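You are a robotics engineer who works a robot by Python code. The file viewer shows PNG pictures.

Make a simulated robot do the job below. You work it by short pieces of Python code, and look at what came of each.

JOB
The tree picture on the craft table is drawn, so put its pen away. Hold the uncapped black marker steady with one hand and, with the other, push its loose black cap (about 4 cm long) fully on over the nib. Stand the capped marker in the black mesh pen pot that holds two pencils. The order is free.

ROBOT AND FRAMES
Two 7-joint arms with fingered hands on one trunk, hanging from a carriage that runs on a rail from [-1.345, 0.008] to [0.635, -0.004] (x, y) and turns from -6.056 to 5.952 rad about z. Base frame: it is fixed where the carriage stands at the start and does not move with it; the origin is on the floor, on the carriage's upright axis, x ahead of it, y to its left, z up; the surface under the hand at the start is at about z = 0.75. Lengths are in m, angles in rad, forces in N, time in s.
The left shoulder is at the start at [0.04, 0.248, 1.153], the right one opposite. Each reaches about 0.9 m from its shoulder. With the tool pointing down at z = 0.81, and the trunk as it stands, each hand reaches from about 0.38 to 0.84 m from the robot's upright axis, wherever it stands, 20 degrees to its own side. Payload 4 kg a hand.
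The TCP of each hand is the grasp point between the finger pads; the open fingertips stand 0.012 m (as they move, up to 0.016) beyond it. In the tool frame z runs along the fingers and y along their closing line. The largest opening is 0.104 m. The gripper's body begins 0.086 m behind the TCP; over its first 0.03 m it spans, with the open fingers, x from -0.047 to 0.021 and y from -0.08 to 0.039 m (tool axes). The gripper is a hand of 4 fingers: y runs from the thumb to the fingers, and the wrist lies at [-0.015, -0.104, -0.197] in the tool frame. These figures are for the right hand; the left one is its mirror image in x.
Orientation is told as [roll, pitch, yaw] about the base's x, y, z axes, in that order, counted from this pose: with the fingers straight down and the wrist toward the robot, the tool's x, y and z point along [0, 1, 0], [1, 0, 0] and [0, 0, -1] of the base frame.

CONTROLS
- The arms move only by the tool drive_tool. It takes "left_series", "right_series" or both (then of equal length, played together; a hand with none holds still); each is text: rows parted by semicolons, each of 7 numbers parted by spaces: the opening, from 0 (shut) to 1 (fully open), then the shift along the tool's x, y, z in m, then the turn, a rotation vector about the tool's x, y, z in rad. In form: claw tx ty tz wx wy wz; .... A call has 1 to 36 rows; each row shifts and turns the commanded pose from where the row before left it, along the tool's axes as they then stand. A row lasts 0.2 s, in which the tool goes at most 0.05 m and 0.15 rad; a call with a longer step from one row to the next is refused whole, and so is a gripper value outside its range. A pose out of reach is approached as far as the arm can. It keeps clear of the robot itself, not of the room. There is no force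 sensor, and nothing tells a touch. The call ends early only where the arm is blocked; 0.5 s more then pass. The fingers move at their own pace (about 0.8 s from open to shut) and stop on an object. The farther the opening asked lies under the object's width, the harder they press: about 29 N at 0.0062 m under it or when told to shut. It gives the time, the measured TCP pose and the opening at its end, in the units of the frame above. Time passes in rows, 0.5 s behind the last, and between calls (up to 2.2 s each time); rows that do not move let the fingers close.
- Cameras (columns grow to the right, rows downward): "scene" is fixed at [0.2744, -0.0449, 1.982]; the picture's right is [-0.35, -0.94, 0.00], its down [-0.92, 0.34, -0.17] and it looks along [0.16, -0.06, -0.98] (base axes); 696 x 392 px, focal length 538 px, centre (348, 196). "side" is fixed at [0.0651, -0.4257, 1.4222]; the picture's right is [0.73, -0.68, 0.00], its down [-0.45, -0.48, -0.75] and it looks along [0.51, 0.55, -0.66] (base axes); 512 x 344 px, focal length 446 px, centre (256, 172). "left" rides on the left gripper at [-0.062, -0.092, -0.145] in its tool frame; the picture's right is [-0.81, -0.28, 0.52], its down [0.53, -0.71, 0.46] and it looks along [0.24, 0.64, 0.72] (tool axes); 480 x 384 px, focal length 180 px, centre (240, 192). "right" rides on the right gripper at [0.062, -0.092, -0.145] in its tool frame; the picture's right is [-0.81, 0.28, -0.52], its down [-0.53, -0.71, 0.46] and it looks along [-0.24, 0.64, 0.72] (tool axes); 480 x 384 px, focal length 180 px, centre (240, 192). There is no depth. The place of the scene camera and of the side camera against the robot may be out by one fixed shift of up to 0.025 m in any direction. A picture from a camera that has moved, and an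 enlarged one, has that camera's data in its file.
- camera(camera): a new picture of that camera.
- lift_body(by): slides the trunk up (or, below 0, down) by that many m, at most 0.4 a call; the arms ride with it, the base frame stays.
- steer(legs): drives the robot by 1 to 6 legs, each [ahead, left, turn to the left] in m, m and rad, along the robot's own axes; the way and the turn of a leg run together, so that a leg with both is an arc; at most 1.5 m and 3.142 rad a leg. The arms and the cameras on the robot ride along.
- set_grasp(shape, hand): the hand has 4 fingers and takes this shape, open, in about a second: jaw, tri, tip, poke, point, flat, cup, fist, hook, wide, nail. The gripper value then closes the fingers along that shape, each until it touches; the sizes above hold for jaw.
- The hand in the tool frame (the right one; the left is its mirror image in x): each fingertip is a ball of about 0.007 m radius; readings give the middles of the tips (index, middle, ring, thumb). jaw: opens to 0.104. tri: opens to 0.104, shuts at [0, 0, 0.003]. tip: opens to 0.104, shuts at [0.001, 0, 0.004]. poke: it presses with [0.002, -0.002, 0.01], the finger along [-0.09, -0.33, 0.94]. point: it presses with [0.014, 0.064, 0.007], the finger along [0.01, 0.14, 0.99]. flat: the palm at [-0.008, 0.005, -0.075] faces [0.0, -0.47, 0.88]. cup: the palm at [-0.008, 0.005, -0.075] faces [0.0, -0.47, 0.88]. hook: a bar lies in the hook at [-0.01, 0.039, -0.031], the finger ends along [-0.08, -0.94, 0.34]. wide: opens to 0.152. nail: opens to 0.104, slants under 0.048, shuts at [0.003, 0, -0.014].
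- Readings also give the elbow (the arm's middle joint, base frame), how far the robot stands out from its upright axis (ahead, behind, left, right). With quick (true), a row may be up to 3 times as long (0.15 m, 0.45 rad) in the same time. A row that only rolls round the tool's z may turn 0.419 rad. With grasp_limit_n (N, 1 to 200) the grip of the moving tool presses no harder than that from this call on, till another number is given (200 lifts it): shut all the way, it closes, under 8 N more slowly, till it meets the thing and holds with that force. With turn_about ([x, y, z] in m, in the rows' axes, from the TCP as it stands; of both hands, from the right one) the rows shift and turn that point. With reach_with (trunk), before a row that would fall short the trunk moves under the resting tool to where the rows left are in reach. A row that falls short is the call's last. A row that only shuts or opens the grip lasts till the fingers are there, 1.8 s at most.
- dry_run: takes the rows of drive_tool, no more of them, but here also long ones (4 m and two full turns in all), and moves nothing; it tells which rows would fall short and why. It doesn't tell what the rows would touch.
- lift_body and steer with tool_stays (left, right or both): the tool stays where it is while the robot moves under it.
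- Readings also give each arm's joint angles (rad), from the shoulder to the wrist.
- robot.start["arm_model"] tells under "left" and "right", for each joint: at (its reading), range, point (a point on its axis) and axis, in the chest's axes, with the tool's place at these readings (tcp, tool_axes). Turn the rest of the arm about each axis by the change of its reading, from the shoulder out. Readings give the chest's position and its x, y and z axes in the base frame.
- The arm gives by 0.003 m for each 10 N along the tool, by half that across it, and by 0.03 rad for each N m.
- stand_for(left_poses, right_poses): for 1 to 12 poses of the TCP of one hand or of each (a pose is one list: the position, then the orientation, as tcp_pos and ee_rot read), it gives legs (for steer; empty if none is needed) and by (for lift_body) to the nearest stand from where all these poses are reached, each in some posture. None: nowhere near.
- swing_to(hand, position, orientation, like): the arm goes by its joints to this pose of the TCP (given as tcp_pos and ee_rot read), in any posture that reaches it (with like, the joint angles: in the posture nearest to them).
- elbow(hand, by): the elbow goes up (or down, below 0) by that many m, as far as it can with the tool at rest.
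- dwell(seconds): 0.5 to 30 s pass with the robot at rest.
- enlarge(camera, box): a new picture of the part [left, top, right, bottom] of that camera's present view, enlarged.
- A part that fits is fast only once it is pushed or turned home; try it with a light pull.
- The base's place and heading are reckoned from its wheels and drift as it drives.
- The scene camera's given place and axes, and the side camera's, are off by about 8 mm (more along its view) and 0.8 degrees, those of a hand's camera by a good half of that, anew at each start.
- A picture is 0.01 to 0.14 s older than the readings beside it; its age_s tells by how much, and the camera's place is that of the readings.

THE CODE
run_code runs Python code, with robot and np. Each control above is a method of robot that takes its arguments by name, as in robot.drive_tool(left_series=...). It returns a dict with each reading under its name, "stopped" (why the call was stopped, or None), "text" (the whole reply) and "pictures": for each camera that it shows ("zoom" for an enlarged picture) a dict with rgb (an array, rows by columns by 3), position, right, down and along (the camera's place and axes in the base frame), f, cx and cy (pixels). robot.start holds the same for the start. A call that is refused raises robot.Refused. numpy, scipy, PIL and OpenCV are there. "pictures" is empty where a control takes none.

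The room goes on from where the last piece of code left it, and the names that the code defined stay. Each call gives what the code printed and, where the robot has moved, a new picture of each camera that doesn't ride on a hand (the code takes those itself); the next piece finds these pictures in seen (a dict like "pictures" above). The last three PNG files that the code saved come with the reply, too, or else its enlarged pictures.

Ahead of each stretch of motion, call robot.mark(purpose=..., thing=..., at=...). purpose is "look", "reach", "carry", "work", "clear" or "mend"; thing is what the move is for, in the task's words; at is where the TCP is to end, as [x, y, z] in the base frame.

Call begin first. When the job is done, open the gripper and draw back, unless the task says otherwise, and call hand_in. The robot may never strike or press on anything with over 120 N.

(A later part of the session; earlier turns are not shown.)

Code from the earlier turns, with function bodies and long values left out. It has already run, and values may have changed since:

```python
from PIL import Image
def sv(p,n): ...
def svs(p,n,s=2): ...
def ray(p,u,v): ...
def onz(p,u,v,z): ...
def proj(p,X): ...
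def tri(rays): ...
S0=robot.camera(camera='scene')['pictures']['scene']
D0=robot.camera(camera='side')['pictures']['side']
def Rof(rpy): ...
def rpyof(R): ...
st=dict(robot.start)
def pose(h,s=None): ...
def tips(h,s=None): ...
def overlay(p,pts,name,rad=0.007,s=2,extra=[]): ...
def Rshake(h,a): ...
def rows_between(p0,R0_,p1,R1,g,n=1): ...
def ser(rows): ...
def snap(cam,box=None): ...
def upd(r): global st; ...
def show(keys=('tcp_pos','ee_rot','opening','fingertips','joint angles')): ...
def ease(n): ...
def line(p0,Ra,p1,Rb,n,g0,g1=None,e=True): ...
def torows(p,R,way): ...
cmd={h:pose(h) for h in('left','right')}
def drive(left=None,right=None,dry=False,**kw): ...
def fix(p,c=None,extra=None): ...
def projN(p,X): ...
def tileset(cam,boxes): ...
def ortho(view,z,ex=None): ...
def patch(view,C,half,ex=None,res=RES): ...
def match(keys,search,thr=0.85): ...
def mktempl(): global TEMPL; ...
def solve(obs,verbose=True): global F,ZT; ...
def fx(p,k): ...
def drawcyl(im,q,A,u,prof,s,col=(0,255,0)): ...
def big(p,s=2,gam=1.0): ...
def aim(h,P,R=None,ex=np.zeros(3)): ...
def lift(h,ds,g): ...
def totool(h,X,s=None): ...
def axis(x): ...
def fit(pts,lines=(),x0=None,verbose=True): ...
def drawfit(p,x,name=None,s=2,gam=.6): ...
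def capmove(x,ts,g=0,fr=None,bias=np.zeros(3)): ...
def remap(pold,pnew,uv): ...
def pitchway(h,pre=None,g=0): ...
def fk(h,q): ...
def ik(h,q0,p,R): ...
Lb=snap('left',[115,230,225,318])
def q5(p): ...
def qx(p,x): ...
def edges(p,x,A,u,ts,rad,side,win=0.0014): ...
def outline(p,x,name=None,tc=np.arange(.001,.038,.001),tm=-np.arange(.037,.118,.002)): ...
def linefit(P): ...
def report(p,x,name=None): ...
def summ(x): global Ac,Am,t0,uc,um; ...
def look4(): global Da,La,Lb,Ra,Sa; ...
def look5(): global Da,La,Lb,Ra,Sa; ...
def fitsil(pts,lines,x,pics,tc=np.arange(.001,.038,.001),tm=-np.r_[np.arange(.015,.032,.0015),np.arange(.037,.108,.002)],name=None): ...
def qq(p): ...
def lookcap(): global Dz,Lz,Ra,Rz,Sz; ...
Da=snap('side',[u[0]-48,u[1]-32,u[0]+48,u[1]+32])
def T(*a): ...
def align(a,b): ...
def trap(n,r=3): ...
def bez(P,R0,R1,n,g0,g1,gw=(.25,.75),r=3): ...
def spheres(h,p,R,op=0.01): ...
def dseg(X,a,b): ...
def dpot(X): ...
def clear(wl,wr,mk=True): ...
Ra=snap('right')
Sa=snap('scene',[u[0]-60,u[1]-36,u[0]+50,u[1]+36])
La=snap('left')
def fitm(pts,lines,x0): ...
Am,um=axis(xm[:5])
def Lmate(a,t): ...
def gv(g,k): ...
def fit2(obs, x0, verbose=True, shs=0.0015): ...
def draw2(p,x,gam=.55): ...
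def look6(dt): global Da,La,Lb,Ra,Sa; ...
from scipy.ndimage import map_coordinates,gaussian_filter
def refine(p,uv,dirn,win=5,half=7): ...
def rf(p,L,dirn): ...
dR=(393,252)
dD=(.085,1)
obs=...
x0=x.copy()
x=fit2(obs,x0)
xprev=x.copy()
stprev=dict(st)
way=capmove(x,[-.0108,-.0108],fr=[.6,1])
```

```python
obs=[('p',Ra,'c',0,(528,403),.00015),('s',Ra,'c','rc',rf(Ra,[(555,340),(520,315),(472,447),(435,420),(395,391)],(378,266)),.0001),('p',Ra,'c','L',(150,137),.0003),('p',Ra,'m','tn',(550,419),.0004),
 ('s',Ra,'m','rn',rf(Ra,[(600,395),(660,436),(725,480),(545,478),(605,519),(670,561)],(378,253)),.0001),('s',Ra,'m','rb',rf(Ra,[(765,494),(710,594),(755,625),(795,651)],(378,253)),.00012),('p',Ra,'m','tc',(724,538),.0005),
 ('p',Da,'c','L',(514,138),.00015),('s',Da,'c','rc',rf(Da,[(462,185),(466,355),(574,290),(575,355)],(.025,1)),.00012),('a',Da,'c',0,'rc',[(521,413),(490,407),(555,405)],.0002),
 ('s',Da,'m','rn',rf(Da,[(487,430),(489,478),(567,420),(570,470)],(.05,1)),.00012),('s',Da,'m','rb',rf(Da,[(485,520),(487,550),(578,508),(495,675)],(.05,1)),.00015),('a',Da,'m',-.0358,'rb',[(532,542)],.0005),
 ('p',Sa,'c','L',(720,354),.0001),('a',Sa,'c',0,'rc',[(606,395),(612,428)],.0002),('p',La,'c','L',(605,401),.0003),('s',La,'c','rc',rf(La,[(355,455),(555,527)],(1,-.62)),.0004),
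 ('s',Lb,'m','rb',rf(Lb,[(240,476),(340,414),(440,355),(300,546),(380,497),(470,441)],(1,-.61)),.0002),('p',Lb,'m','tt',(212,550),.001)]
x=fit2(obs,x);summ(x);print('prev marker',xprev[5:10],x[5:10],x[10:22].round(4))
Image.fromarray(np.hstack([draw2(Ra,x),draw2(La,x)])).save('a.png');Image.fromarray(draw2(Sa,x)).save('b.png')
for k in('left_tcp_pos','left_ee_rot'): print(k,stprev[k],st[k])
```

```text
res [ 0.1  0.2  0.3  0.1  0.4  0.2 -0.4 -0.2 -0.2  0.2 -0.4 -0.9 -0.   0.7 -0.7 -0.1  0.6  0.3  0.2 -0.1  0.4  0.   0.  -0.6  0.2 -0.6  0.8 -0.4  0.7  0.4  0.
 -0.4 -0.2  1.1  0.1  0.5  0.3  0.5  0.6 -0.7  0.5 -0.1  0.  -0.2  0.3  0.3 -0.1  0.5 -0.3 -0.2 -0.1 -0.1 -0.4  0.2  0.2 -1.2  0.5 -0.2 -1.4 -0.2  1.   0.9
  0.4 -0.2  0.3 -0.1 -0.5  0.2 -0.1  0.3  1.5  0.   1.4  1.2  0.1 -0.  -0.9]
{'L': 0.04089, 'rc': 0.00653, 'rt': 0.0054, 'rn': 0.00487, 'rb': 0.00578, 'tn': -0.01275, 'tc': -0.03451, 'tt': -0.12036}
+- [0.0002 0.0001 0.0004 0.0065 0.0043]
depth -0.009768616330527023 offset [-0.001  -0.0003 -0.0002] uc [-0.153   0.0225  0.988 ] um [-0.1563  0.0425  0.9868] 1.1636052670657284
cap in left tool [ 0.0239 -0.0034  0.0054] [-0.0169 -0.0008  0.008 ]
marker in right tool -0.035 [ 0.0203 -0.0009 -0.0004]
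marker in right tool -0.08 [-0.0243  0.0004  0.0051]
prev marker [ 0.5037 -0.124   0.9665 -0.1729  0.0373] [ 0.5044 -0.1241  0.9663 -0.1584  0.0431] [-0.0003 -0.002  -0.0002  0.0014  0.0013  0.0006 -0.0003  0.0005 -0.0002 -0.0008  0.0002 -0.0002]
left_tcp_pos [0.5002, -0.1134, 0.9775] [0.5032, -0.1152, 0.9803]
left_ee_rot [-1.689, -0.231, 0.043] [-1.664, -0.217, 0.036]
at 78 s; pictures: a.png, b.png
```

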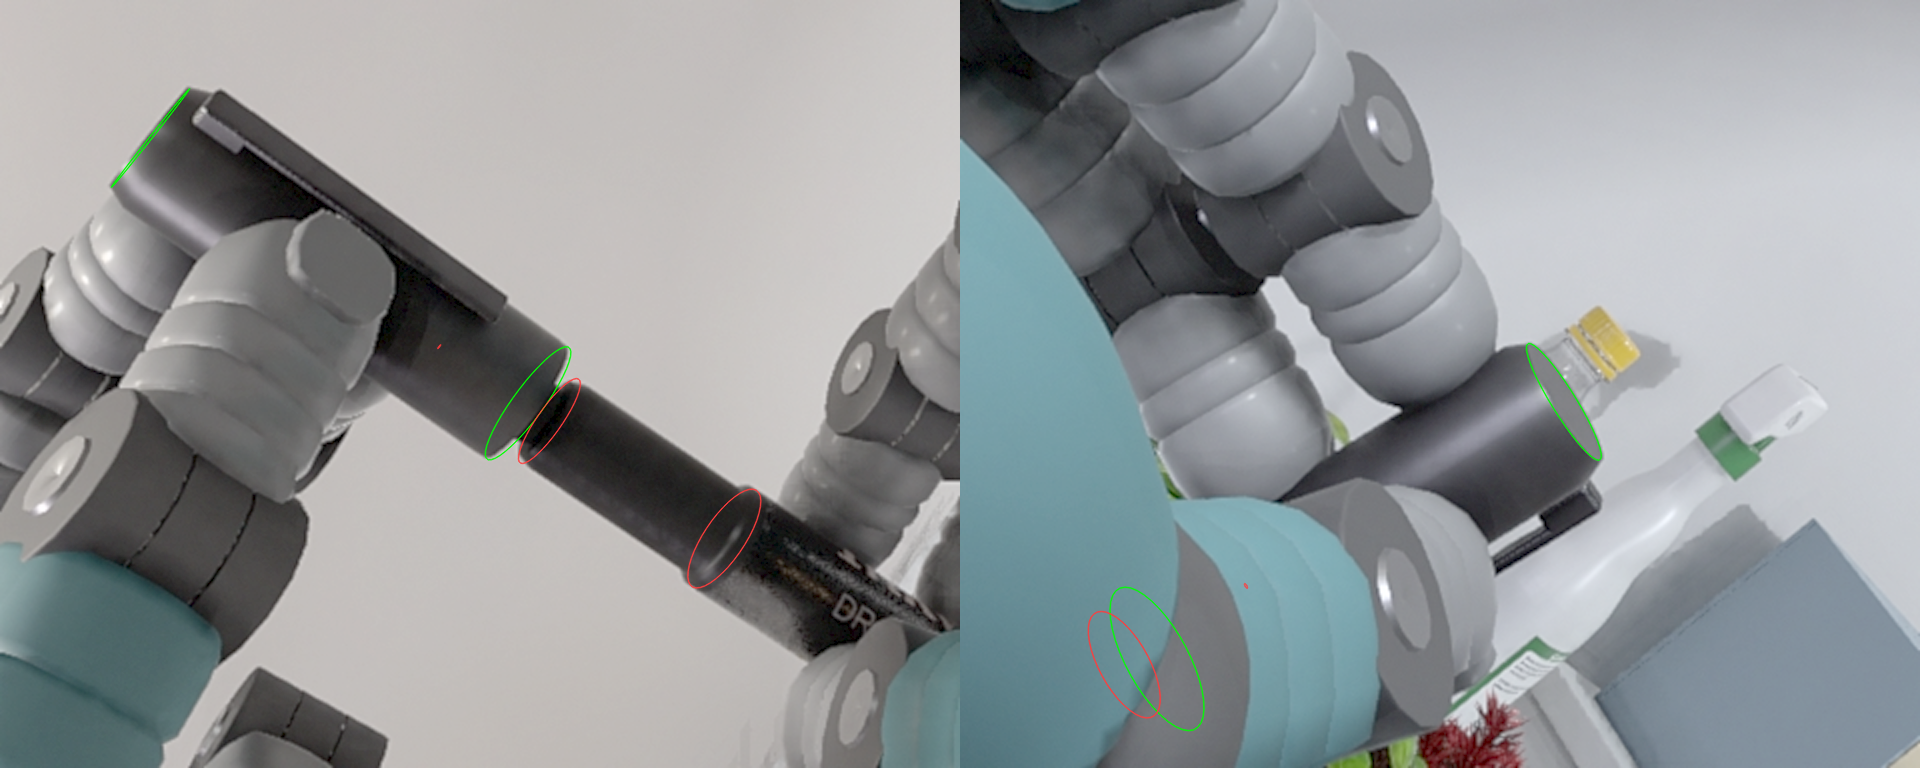

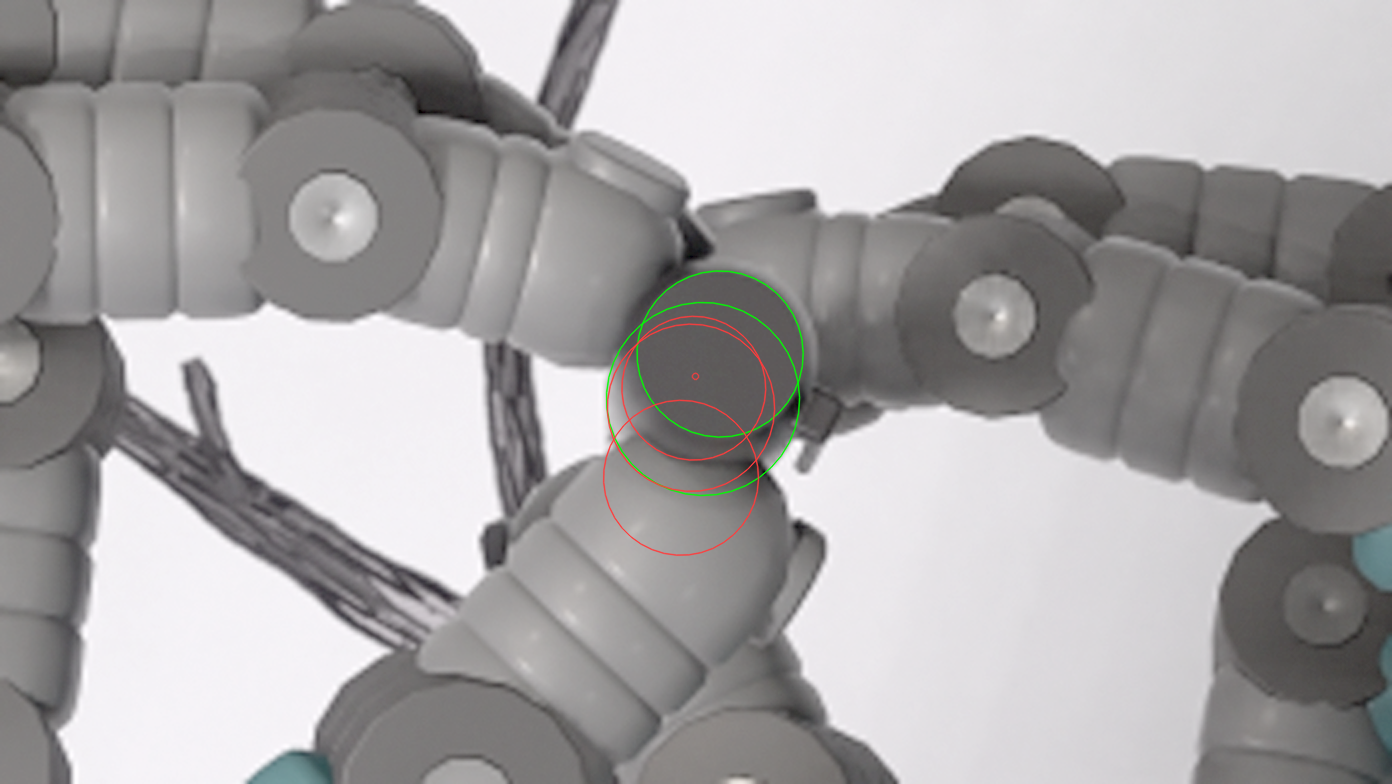

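```python
def tmove(x,ts,bias=np.zeros(3),g=0):
    Ac,uc=axis(x[:5]);Am,um=axis(x[5:10]);p0,Rc=cmd['left']
    return [(p0+(Am+um*t+bias)-Ac,Rc,g) for t in ts]
xprev=x.copy();stprev=dict(st)
way=tmove(x,[-.0103,-.0115]);print(way[-1][0]-cmd['left'][0])
robot.mark(purpose='work',thing='black cap onto the marker',at=[float(v) for v in way[-1][0]])
r=drive(left=way);show()
Am,um=axis(xprev[5:10]);look6(-.006)
```

```text
[ 0.0013  0.0002 -0.0016]
left pos [ 0.5033 -0.1144  0.9784] err [ 0.001   0.0018 -0.0013] roterr [ 0.0052  0.003  -0.0047] open 0.0074
t 78.8 stopped None
t 78.8 stopped None
  left tcp_pos [0.5033, -0.1144, 0.9784]
  left ee_rot [-1.664, -0.217, 0.036]
  left opening 0.0074
  left fingertips [[-0.0093, 0.0094, 0.004], [0.0087, 0.0091, 0.0034], [0.0254, -0.0032, -0.0662], [0.0004, -0.0101, 0.0018]]
  left joint angles [0.363, 0.351, -0.829, 1.831, 1.121, -0.033, 0.85]
  right tcp_pos [0.51, -0.1291, 0.911]
  right ee_rot [1.557, -0.093, -1.01]
  right opening 0.0062
  right fingertips [[0.0092, 0.0097, 0.0034], [-0.0087, 0.0098, 0.0029], [-0.0259, -0.0037, -0.0663], [0.0001, -0.0127, 0.0026]]
  right joint angles [-0.339, 0.082, -0.339, 2.15, -1.227, -0.456, 2.616]
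at 79 s; pictures: scene, side, a.png, b.png, c.png
```

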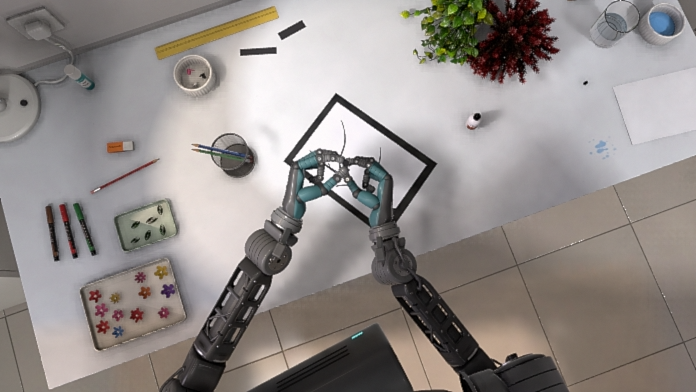

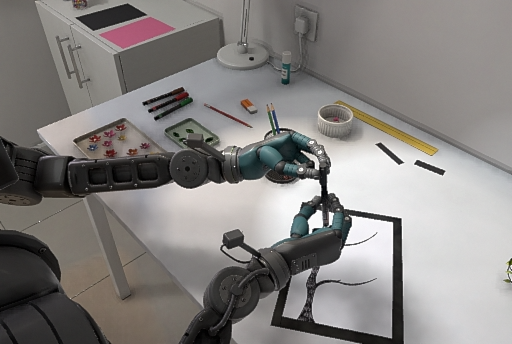

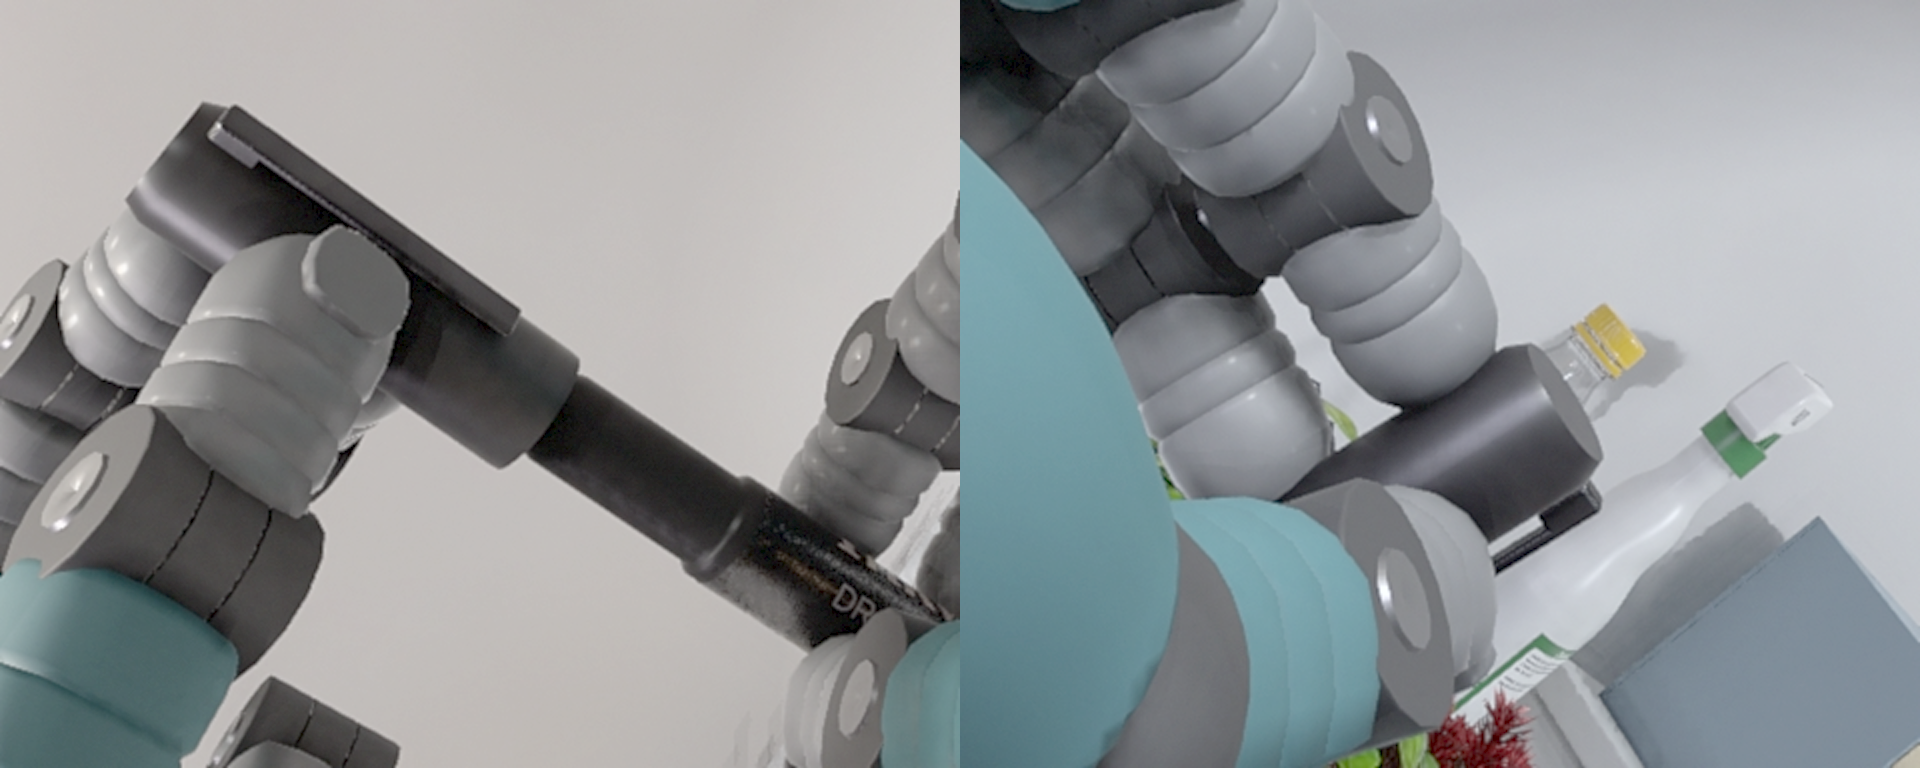

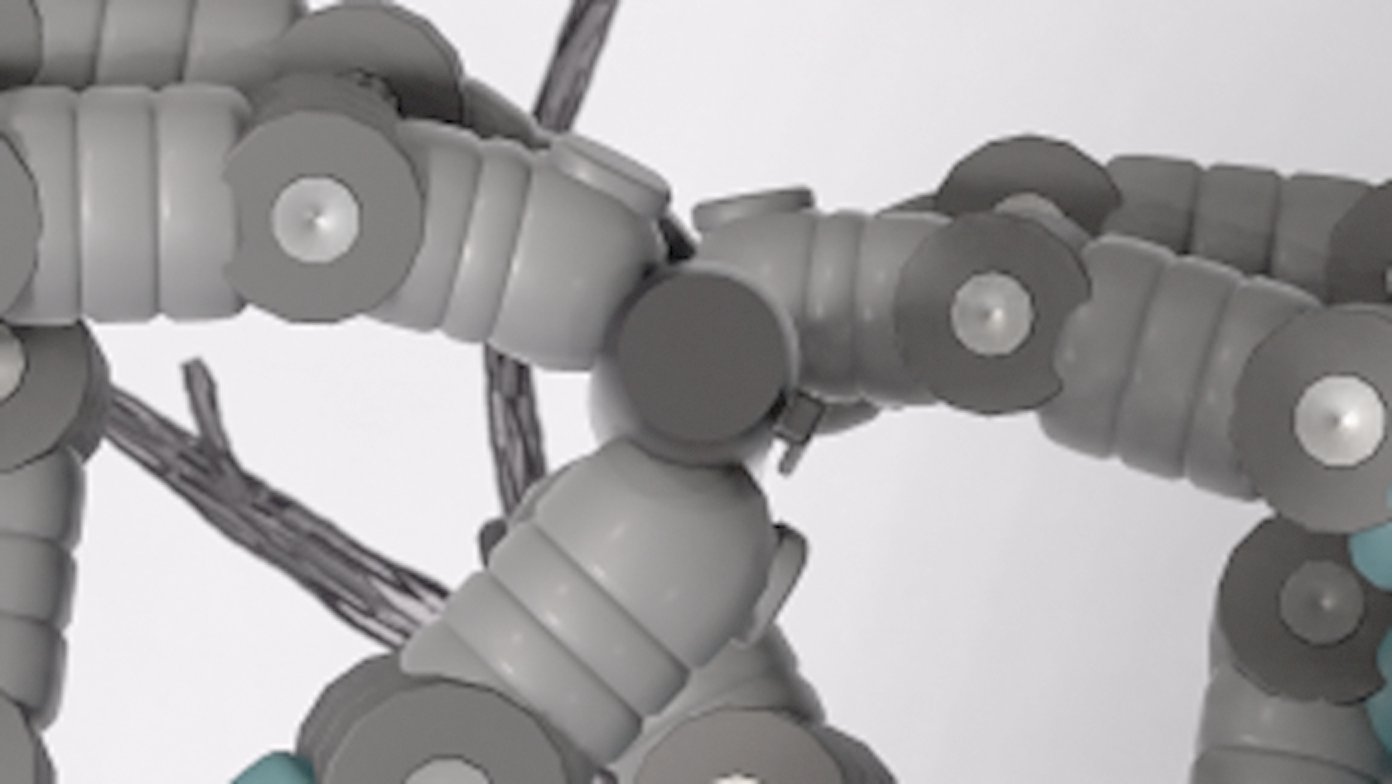

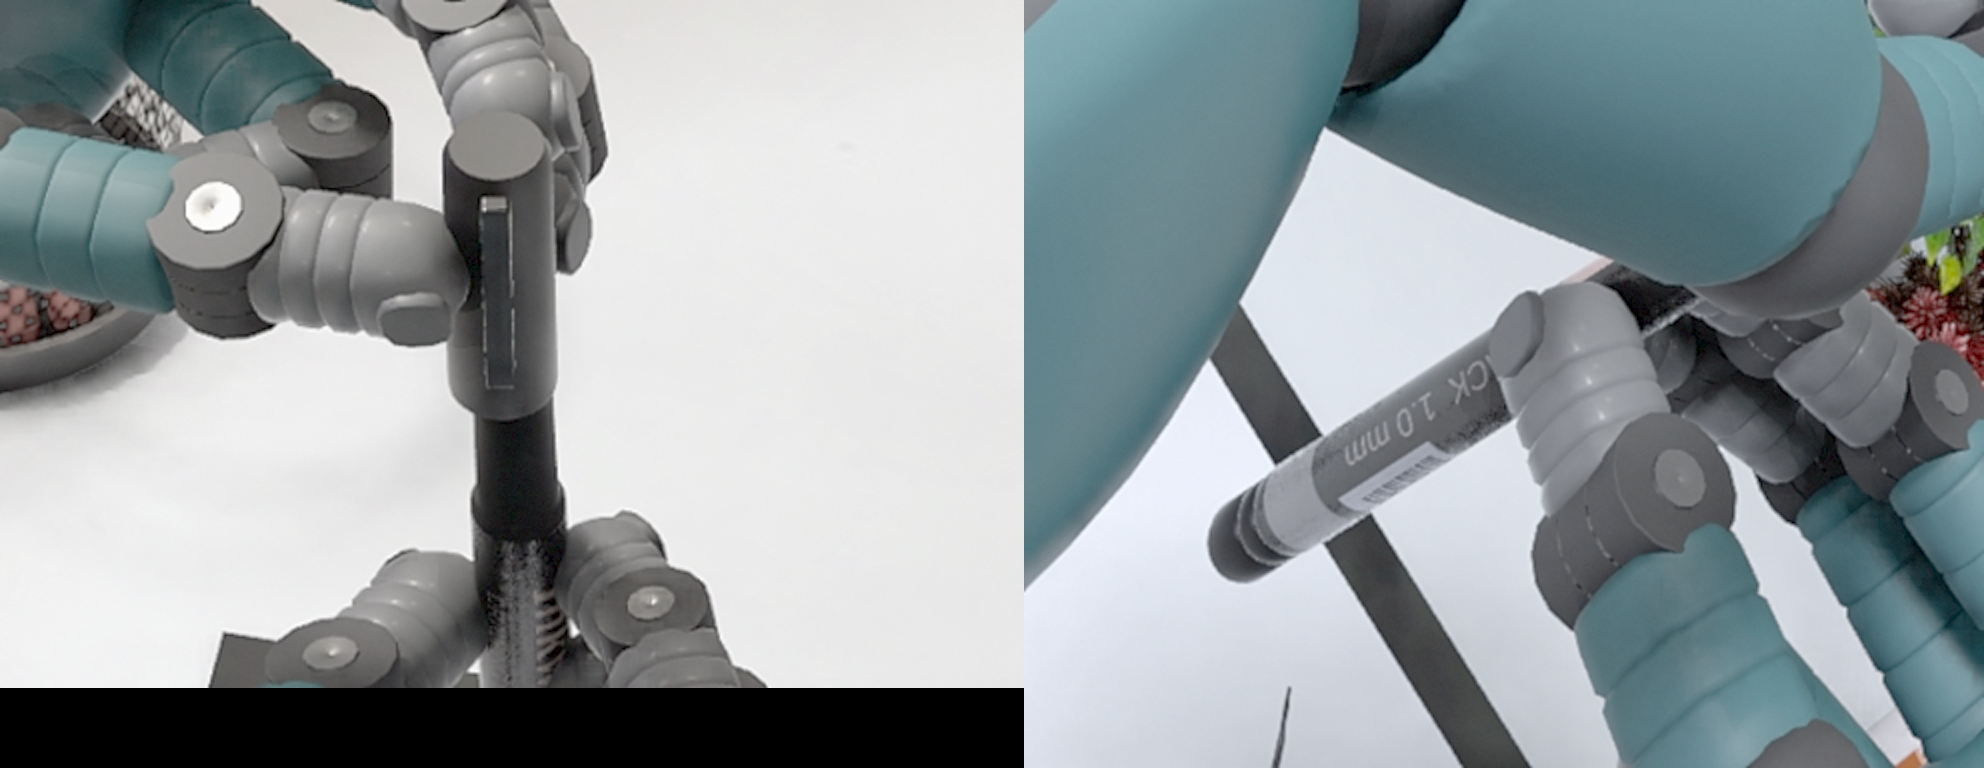

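```python
obs=[('p',Ra,'c',0,(540,415),.00015),('s',Ra,'c','rc',rf(Ra,[(567,352),(535,328),(485,459),(448,432),(408,403)],(378,266)),.0001),('p',Ra,'c','L',(165,151),.0003),
 ('s',Ra,'m','rn',rf(Ra,[(600,386),(660,427),(725,470),(545,470),(605,511),(670,552)],(378,253)),.0001),('s',Ra,'m','rb',rf(Ra,[(765,486),(710,585),(755,616),(795,643)],(378,253)),.00012),('p',Ra,'m','tc',(723,529),.0004),
 ('p',Da,'c','L',(496,146),.00015),('s',Da,'c','rc',rf(Da,[(444,190),(448,360),(555,295),(557,360)],(.025,1)),.00012),('a',Da,'c',0,'rc',[(503,418),(472,412),(537,410)],.0002),
 ('s',Da,'m','rn',rf(Da,[(475,432),(477,478),(554,420),(557,470)],(.05,1)),.00012),('s',Da,'m','rb',rf(Da,[(472,520),(474,550),(566,508),(483,675)],(.05,1)),.00015),('a',Da,'m',-.0358,'rb',[(519,541)],.0005),
 ('p',Sa,'c','L',(701,358),.0001),('a',Sa,'c',0,'rc',[(588,398),(594,432)],.0002),('p',La,'c','L',(605,401),.0003),('s',La,'c','rc',rf(La,[(355,455),(555,527)],(1,-.62)),.0004),
 ('s',Lb,'m','rb',rf(Lb,[(240,472),(340,411),(440,352),(300,541),(380,493),(470,437)],(1,-.61)),.0002),('p',Lb,'m','tt',(215,544),.001)]
x=fit2(obs,x);summ(x);print('cap moved',x[:3]-xprev[:3],'marker moved',x[5:10]-xprev[5:10],x[10:22].round(4))
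```

```text
res [-0.   0.6  0.4  0.2  0.4 -0.  -0.4 -0.4 -0.4 -0.5  0.1  0.6 -1.2 -0.3  0.8 -0.1  0.5  0.2  0.5 -0.2  0.2 -0.6  0.5 -0.6  1.  -0.2  0.7  0.6  0.  -0.1  0.
  0.7 -0.2  1.   0.3  0.7  0.  -1.5  0.4 -0.2  0.   0.   0.3  0.1 -0.3  0.6 -0.4  0.1  0.4 -0.3  1.1 -0.4 -0.1 -1.   0.3 -0.2 -1.4 -0.3  1.2  1.   0.5 -0.4
  0.3 -0.1 -0.6  0.1 -0.1  0.   1.4  0.   1.3  1.3  0.   0.1 -0.7]
{'L': 0.04081, 'rc': 0.00651, 'rt': 0.0054, 'rn': 0.00486, 'rb': 0.00579, 'tn': -0.0128, 'tc': -0.03441, 'tt': -0.12021}
+- [0.0002 0.0001 0.0006 0.0065 0.0043]
depth -0.011929220590680353 offset [-0.0009  0.0007 -0.0002] uc [-0.1555  0.022   0.9876] um [-0.1526  0.0468  0.9872] 1.4304318523816075
cap in left tool [ 0.024 -0.003  0.005] [-0.0168 -0.0004  0.0077]
marker in right tool -0.035 [ 0.0203 -0.001  -0.0007]
marker in right tool -0.08 [-0.0243  0.0003  0.0046]
cap moved [ 0.0006  0.0011 -0.0021] marker moved [0.0001 0.0003 0.0001 0.0038 0.0043] [-0.0003 -0.0021 -0.0004  0.0018  0.0014  0.0007 -0.0006  0.0004 -0.0001 -0.0009  0.0002 -0.0002]
at 79 s; pictures: none, as the robot has not moved
```

```python
xprev=x.copy();stprev=dict(st);obsprev=obs
way=tmove(x,[-.0119]);print(way[-1][0]-cmd['left'][0])
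robot.mark(purpose='work',thing='black cap onto the marker',at=[float(v) for v in way[-1][0]])
r=drive(left=way);show()
Am,um=axis(xprev[5:10]);look6(-.006)
```

```text
[ 0.0009 -0.0007  0.0002]
left pos [ 0.5036 -0.1158  0.9798] err [ 0.0004  0.0011 -0.0001] roterr [ 0.0052  0.003  -0.0047] open 0.0074
t 79.3 stopped None
t 79.3 stopped None
  left tcp_pos [0.5036, -0.1158, 0.9798]
  left ee_rot [-1.664, -0.217, 0.036]
  left opening 0.0074
  left fingertips [[-0.0093, 0.0094, 0.004], [0.0087, 0.0091, 0.0034], [0.0254, -0.0032, -0.0662], [0.0004, -0.0101, 0.0018]]
  left joint angles [0.363, 0.344, -0.826, 1.829, 1.119, -0.037, 0.848]
  right tcp_pos [0.5101, -0.1293, 0.911]
  right ee_rot [1.557, -0.093, -1.01]
  right opening 0.0062
  right fingertips [[0.0092, 0.0097, 0.0034], [-0.0087, 0.0098, 0.0029], [-0.0259, -0.0037, -0.0663], [0.0001, -0.0127, 0.0026]]
  right joint angles [-0.339, 0.082, -0.339, 2.15, -1.227, -0.456, 2.616]
at 79 s; pictures: scene, side, a.png, b.png, c.png
```

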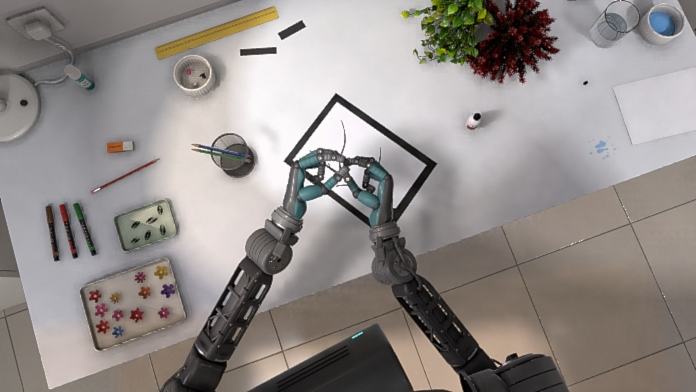

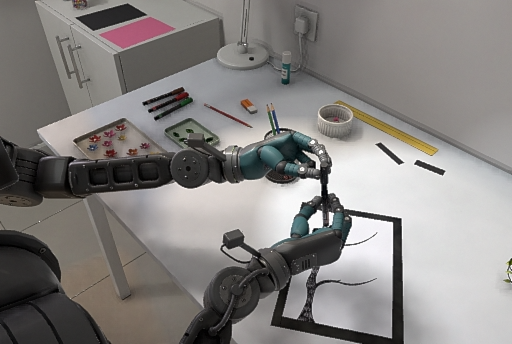

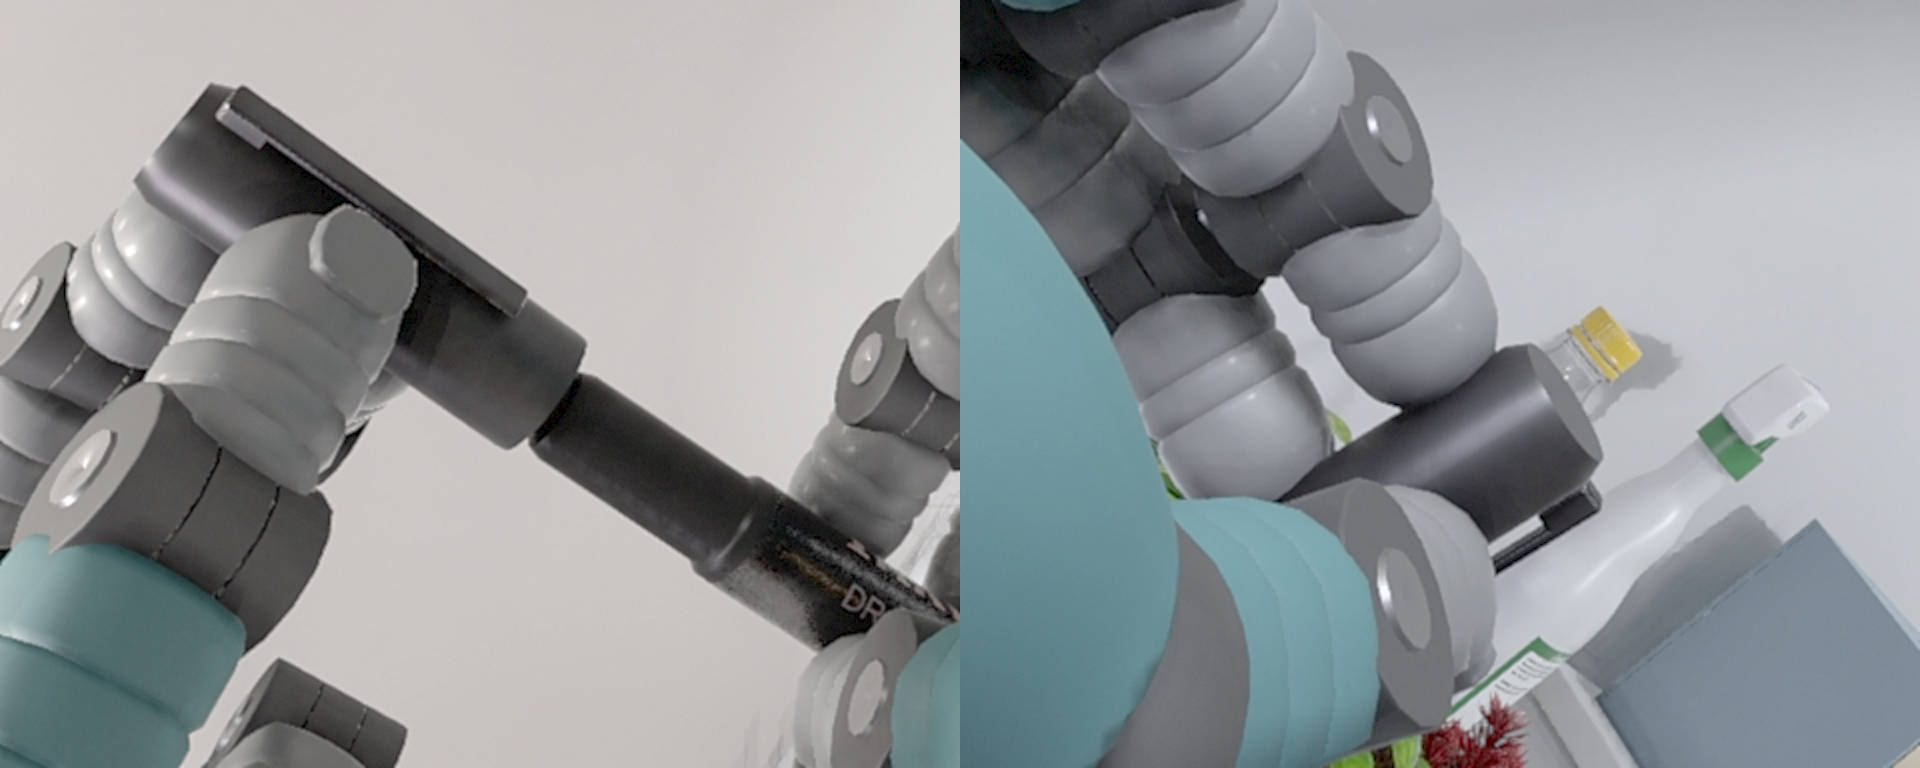

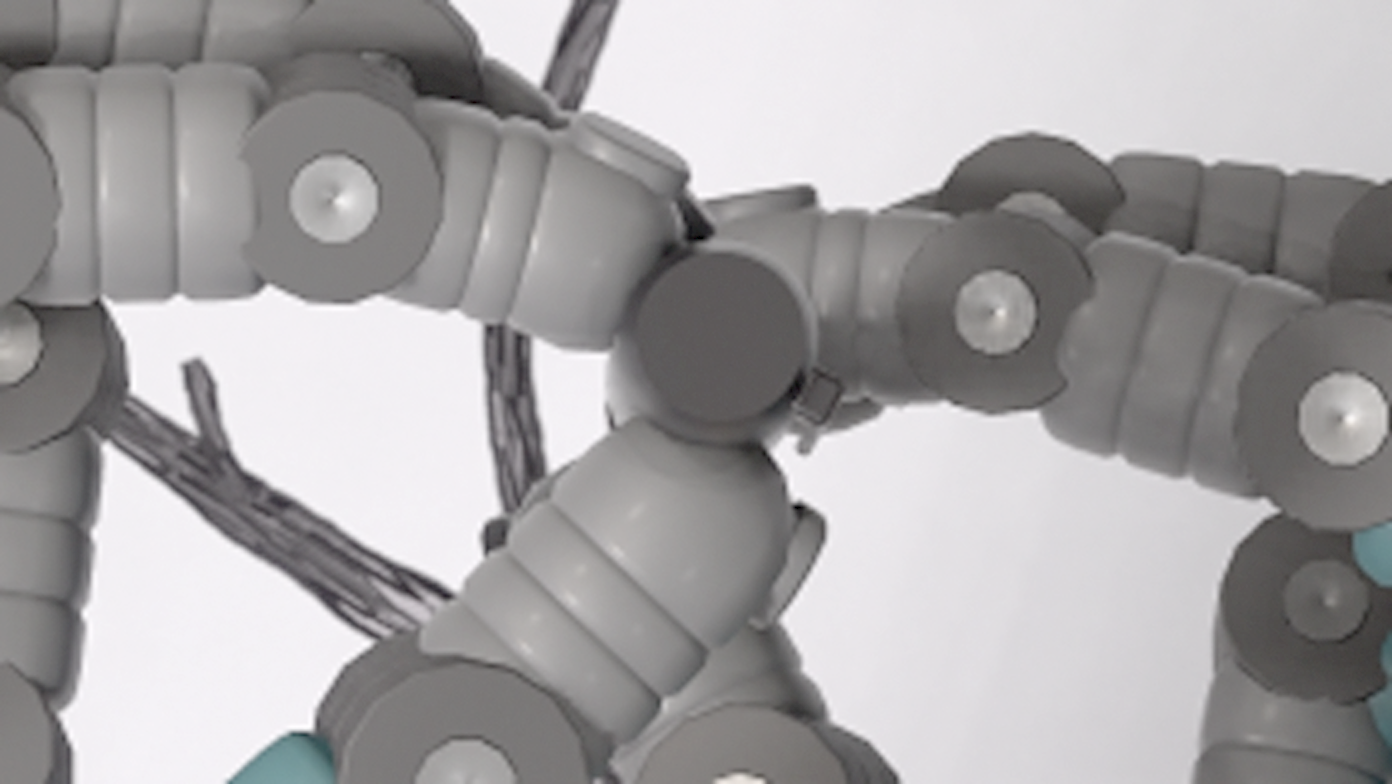

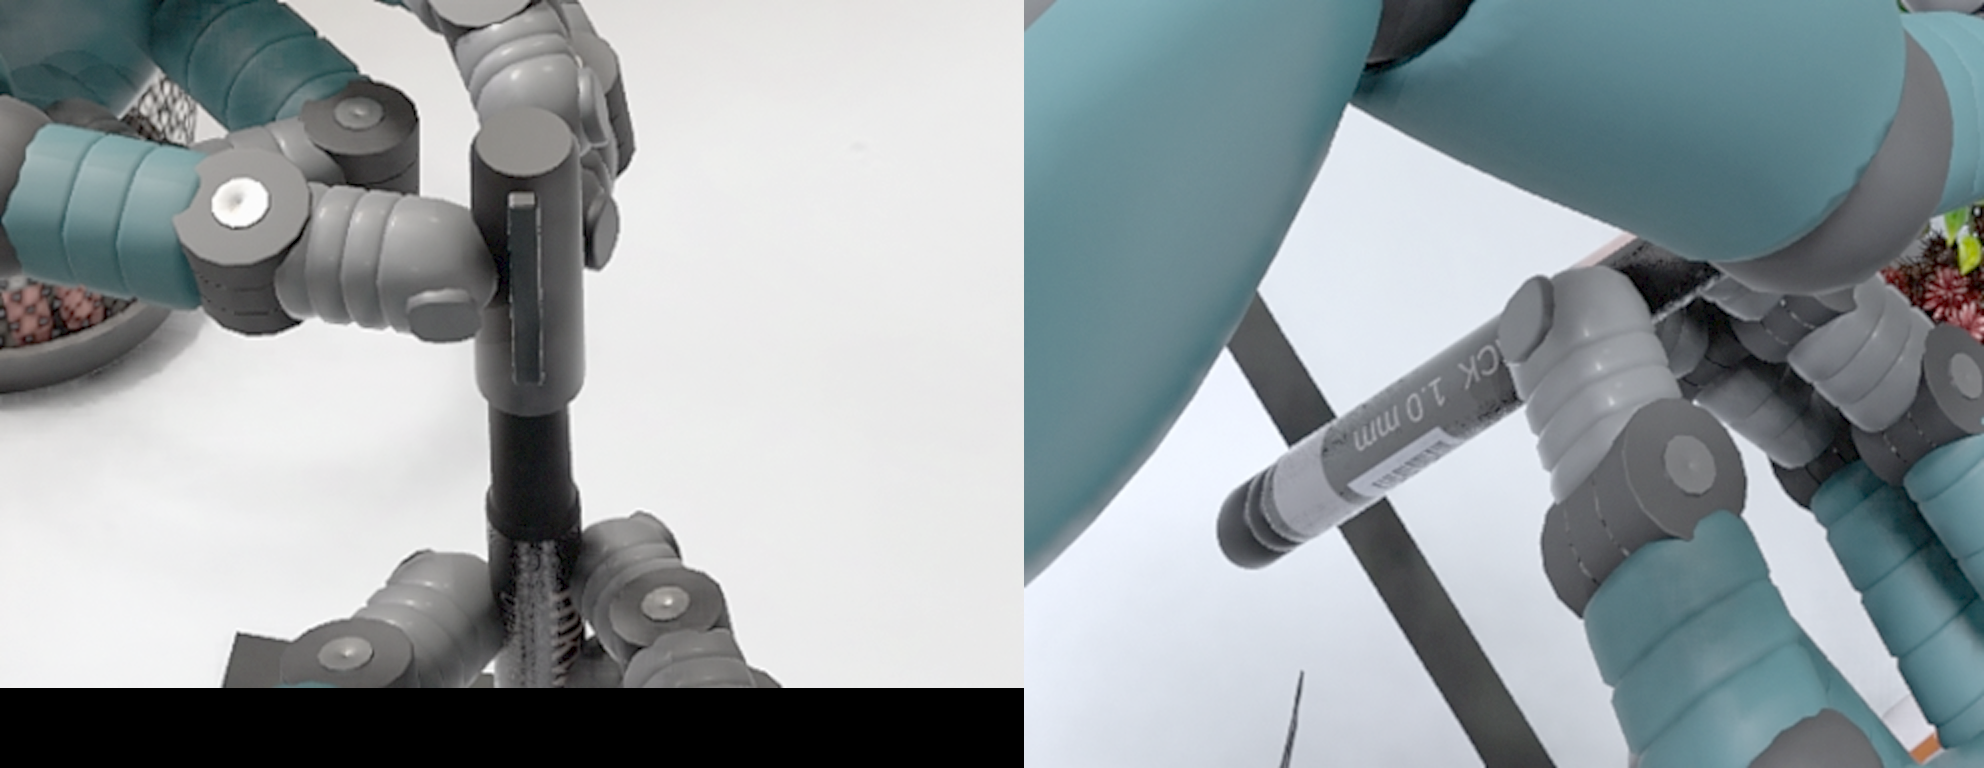

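```python
obs=[('p',Ra,'c',0,(546.5,395),.00015),('s',Ra,'c','rc',rf(Ra,[(573,332),(540,308),(492,440),(455,413),(415,384)],(378,266)),.0001),('p',Ra,'c','L',(173.5,132),.0003),('p',Ra,'m','tn',(560,410),.0004),
 ('s',Ra,'m','rn',rf(Ra,[(615,389),(670,427),(735,470),(555,469),(615,510),(680,552)],(378,253)),.0001),('s',Ra,'m','rb',rf(Ra,[(775,485),(720,585),(765,616),(805,643)],(378,253)),.00012),('p',Ra,'m','tc',(733,528),.0004),
 ('p',Da,'c','L',(524,141),.00015),('s',Da,'c','rc',rf(Da,[(472,188),(476,357),(583,292),(585,357)],(.025,1)),.00012),('a',Da,'c',0,'rc',[(531,415),(500,409),(565,407)],.0002),
 ('s',Da,'m','rn',rf(Da,[(490,432),(492,478),(569,420),(572,470)],(.05,1)),.00012),('s',Da,'m','rb',rf(Da,[(487,520),(489,550),(580,508),(497,675)],(.05,1)),.00015),('a',Da,'m',-.0358,'rb',[(534,541)],.0005),
 ('p',Sa,'c','L',(721,336),.0001),('a',Sa,'c',0,'rc',[(608,378),(612,405)],.0002),('p',La,'c','L',(605,401),.0003),('s',La,'c','rc',rf(La,[(355,455),(555,527)],(1,-.62)),.0004),
 ('s',Lb,'m','rb',rf(Lb,[(250,455),(350,394),(450,335),(310,525),(390,476),(480,420)],(1,-.61)),.0002),('p',Lb,'m','tt',(224,529),.001)]
x=fit2(obs,x);summ(x);print('cap moved',x[:3]-xprev[:3],'marker moved',x[5:10]-xprev[5:10],x[10:22].round(4))
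q=np.array(st['left_joint angles']);P0,Q0,_=fk('left',q)
Jm=np.array([(fk('left',q+np.eye(7)[i]*1e-4)[0]+fk('left',q+np.eye(7)[i]*1e-4)[1]@[.024,0,.005]-P0-Q0@[.024,0,.005])/1e-4 for i in range(7)]);print(Jm.round(3))
```

```text
res [ 0.2 -0.   0.4  0.1  0.6  0.3 -0.3 -0.1 -0.3  0.3 -0.2 -1.2 -0.2  0.8 -0.5 -0.1  0.7  0.5  0.  -0.  -0.2  0.1 -0.1 -0.6  0.3 -0.8  0.5 -0.2  0.3  0.4  0.
 -0.3  0.2  0.8 -0.2  0.5 -0.2 -0.4  1.   0.7  0.6 -0.2  0.   0.1  0.4  0.4  0.2  1.1 -0.   0.3 -0.2 -0.4 -0.7  0.3  0.3 -0.8  0.3 -0.7 -1.3 -0.6  1.1  0.9
  0.6 -0.1  0.3  0.1 -0.4  0.1 -0.1  0.2  1.5  0.   1.4  1.3 -0.1 -0.  -0.6]
{'L': 0.04085, 'rc': 0.00653, 'rt': 0.0054, 'rn': 0.00487, 'rb': 0.00579, 'tn': -0.01286, 'tc': -0.03451, 'tt': -0.12007}
+- [0.0002 0.0001 0.0004 0.0065 0.0043]
depth -0.010912154326807335 offset [-0.0001 -0.0006  0.    ] uc [-0.1543  0.023   0.9878] um [-0.1496  0.0411  0.9879] 1.0700730612081721
cap in left tool [ 0.0238 -0.0015  0.0055] [-0.0171  0.0011  0.0082]
marker in right tool -0.035 [ 0.0205 -0.0009 -0.0004]
marker in right tool -0.08 [-0.0242  0.0001  0.0049]
cap moved [ 0.001  -0.0017  0.0016] marker moved [ 0.0004 -0.0005  0.0004  0.0032 -0.0058] [-0.001  -0.002  -0.0009  0.0016  0.0013  0.0009 -0.0001  0.0004  0.0001 -0.0005  0.0002 -0.0001]
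[[ 0.197 -0.     0.469]
 [ 0.132  0.35  -0.347]
 [ 0.393  0.347  0.282]
 [-0.275 -0.107  0.494]
 [-0.022 -0.005  0.041]
 [ 0.097  0.083  0.187]
 [-0.015 -0.002  0.036]]
at 79 s; pictures: none, as the robot has not moved
```

```python
xprev=x.copy();stprev=dict(st);Am,um=axis(x[5:10]);p0,Rc=cmd['left']
way=[(p0-um*d+np.array([.0003,.00005,0]),Rc,0) for d in(.0015,.0035)]
robot.mark(purpose='work',thing='black cap onto the marker',at=[float(v) for v in way[-1][0]])
r=drive(left=way);show()
look6(-.008)
```

```text
left pos [ 0.5047 -0.1179  0.9761] err [ 0.0007 -0.0009 -0.0003] roterr [ 0.0023  0.0029 -0.0023] open 0.0074
t 80.0 stopped None
t 80.0 stopped None
  left tcp_pos [0.5047, -0.1179, 0.9761]
  left ee_rot [-1.667, -0.217, 0.039]
  left opening 0.0074
  left fingertips [[-0.0093, 0.0094, 0.004], [0.0087, 0.0091, 0.0034], [0.0254, -0.0032, -0.0662], [0.0004, -0.0101, 0.0018]]
  left joint angles [0.377, 0.354, -0.846, 1.819, 1.126, -0.014, 0.852]
  right tcp_pos [0.5103, -0.1292, 0.9105]
  right ee_rot [1.559, -0.093, -1.01]
  right opening 0.0062
  right fingertips [[0.0092, 0.0097, 0.0034], [-0.0087, 0.0098, 0.0029], [-0.0259, -0.0037, -0.0663], [0.0001, -0.0127, 0.0026]]
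  right joint angles [-0.34, 0.082, -0.339, 2.15, -1.227, -0.456, 2.616]
at 80 s; pictures: scene, side, a.png, b.png, c.png
```

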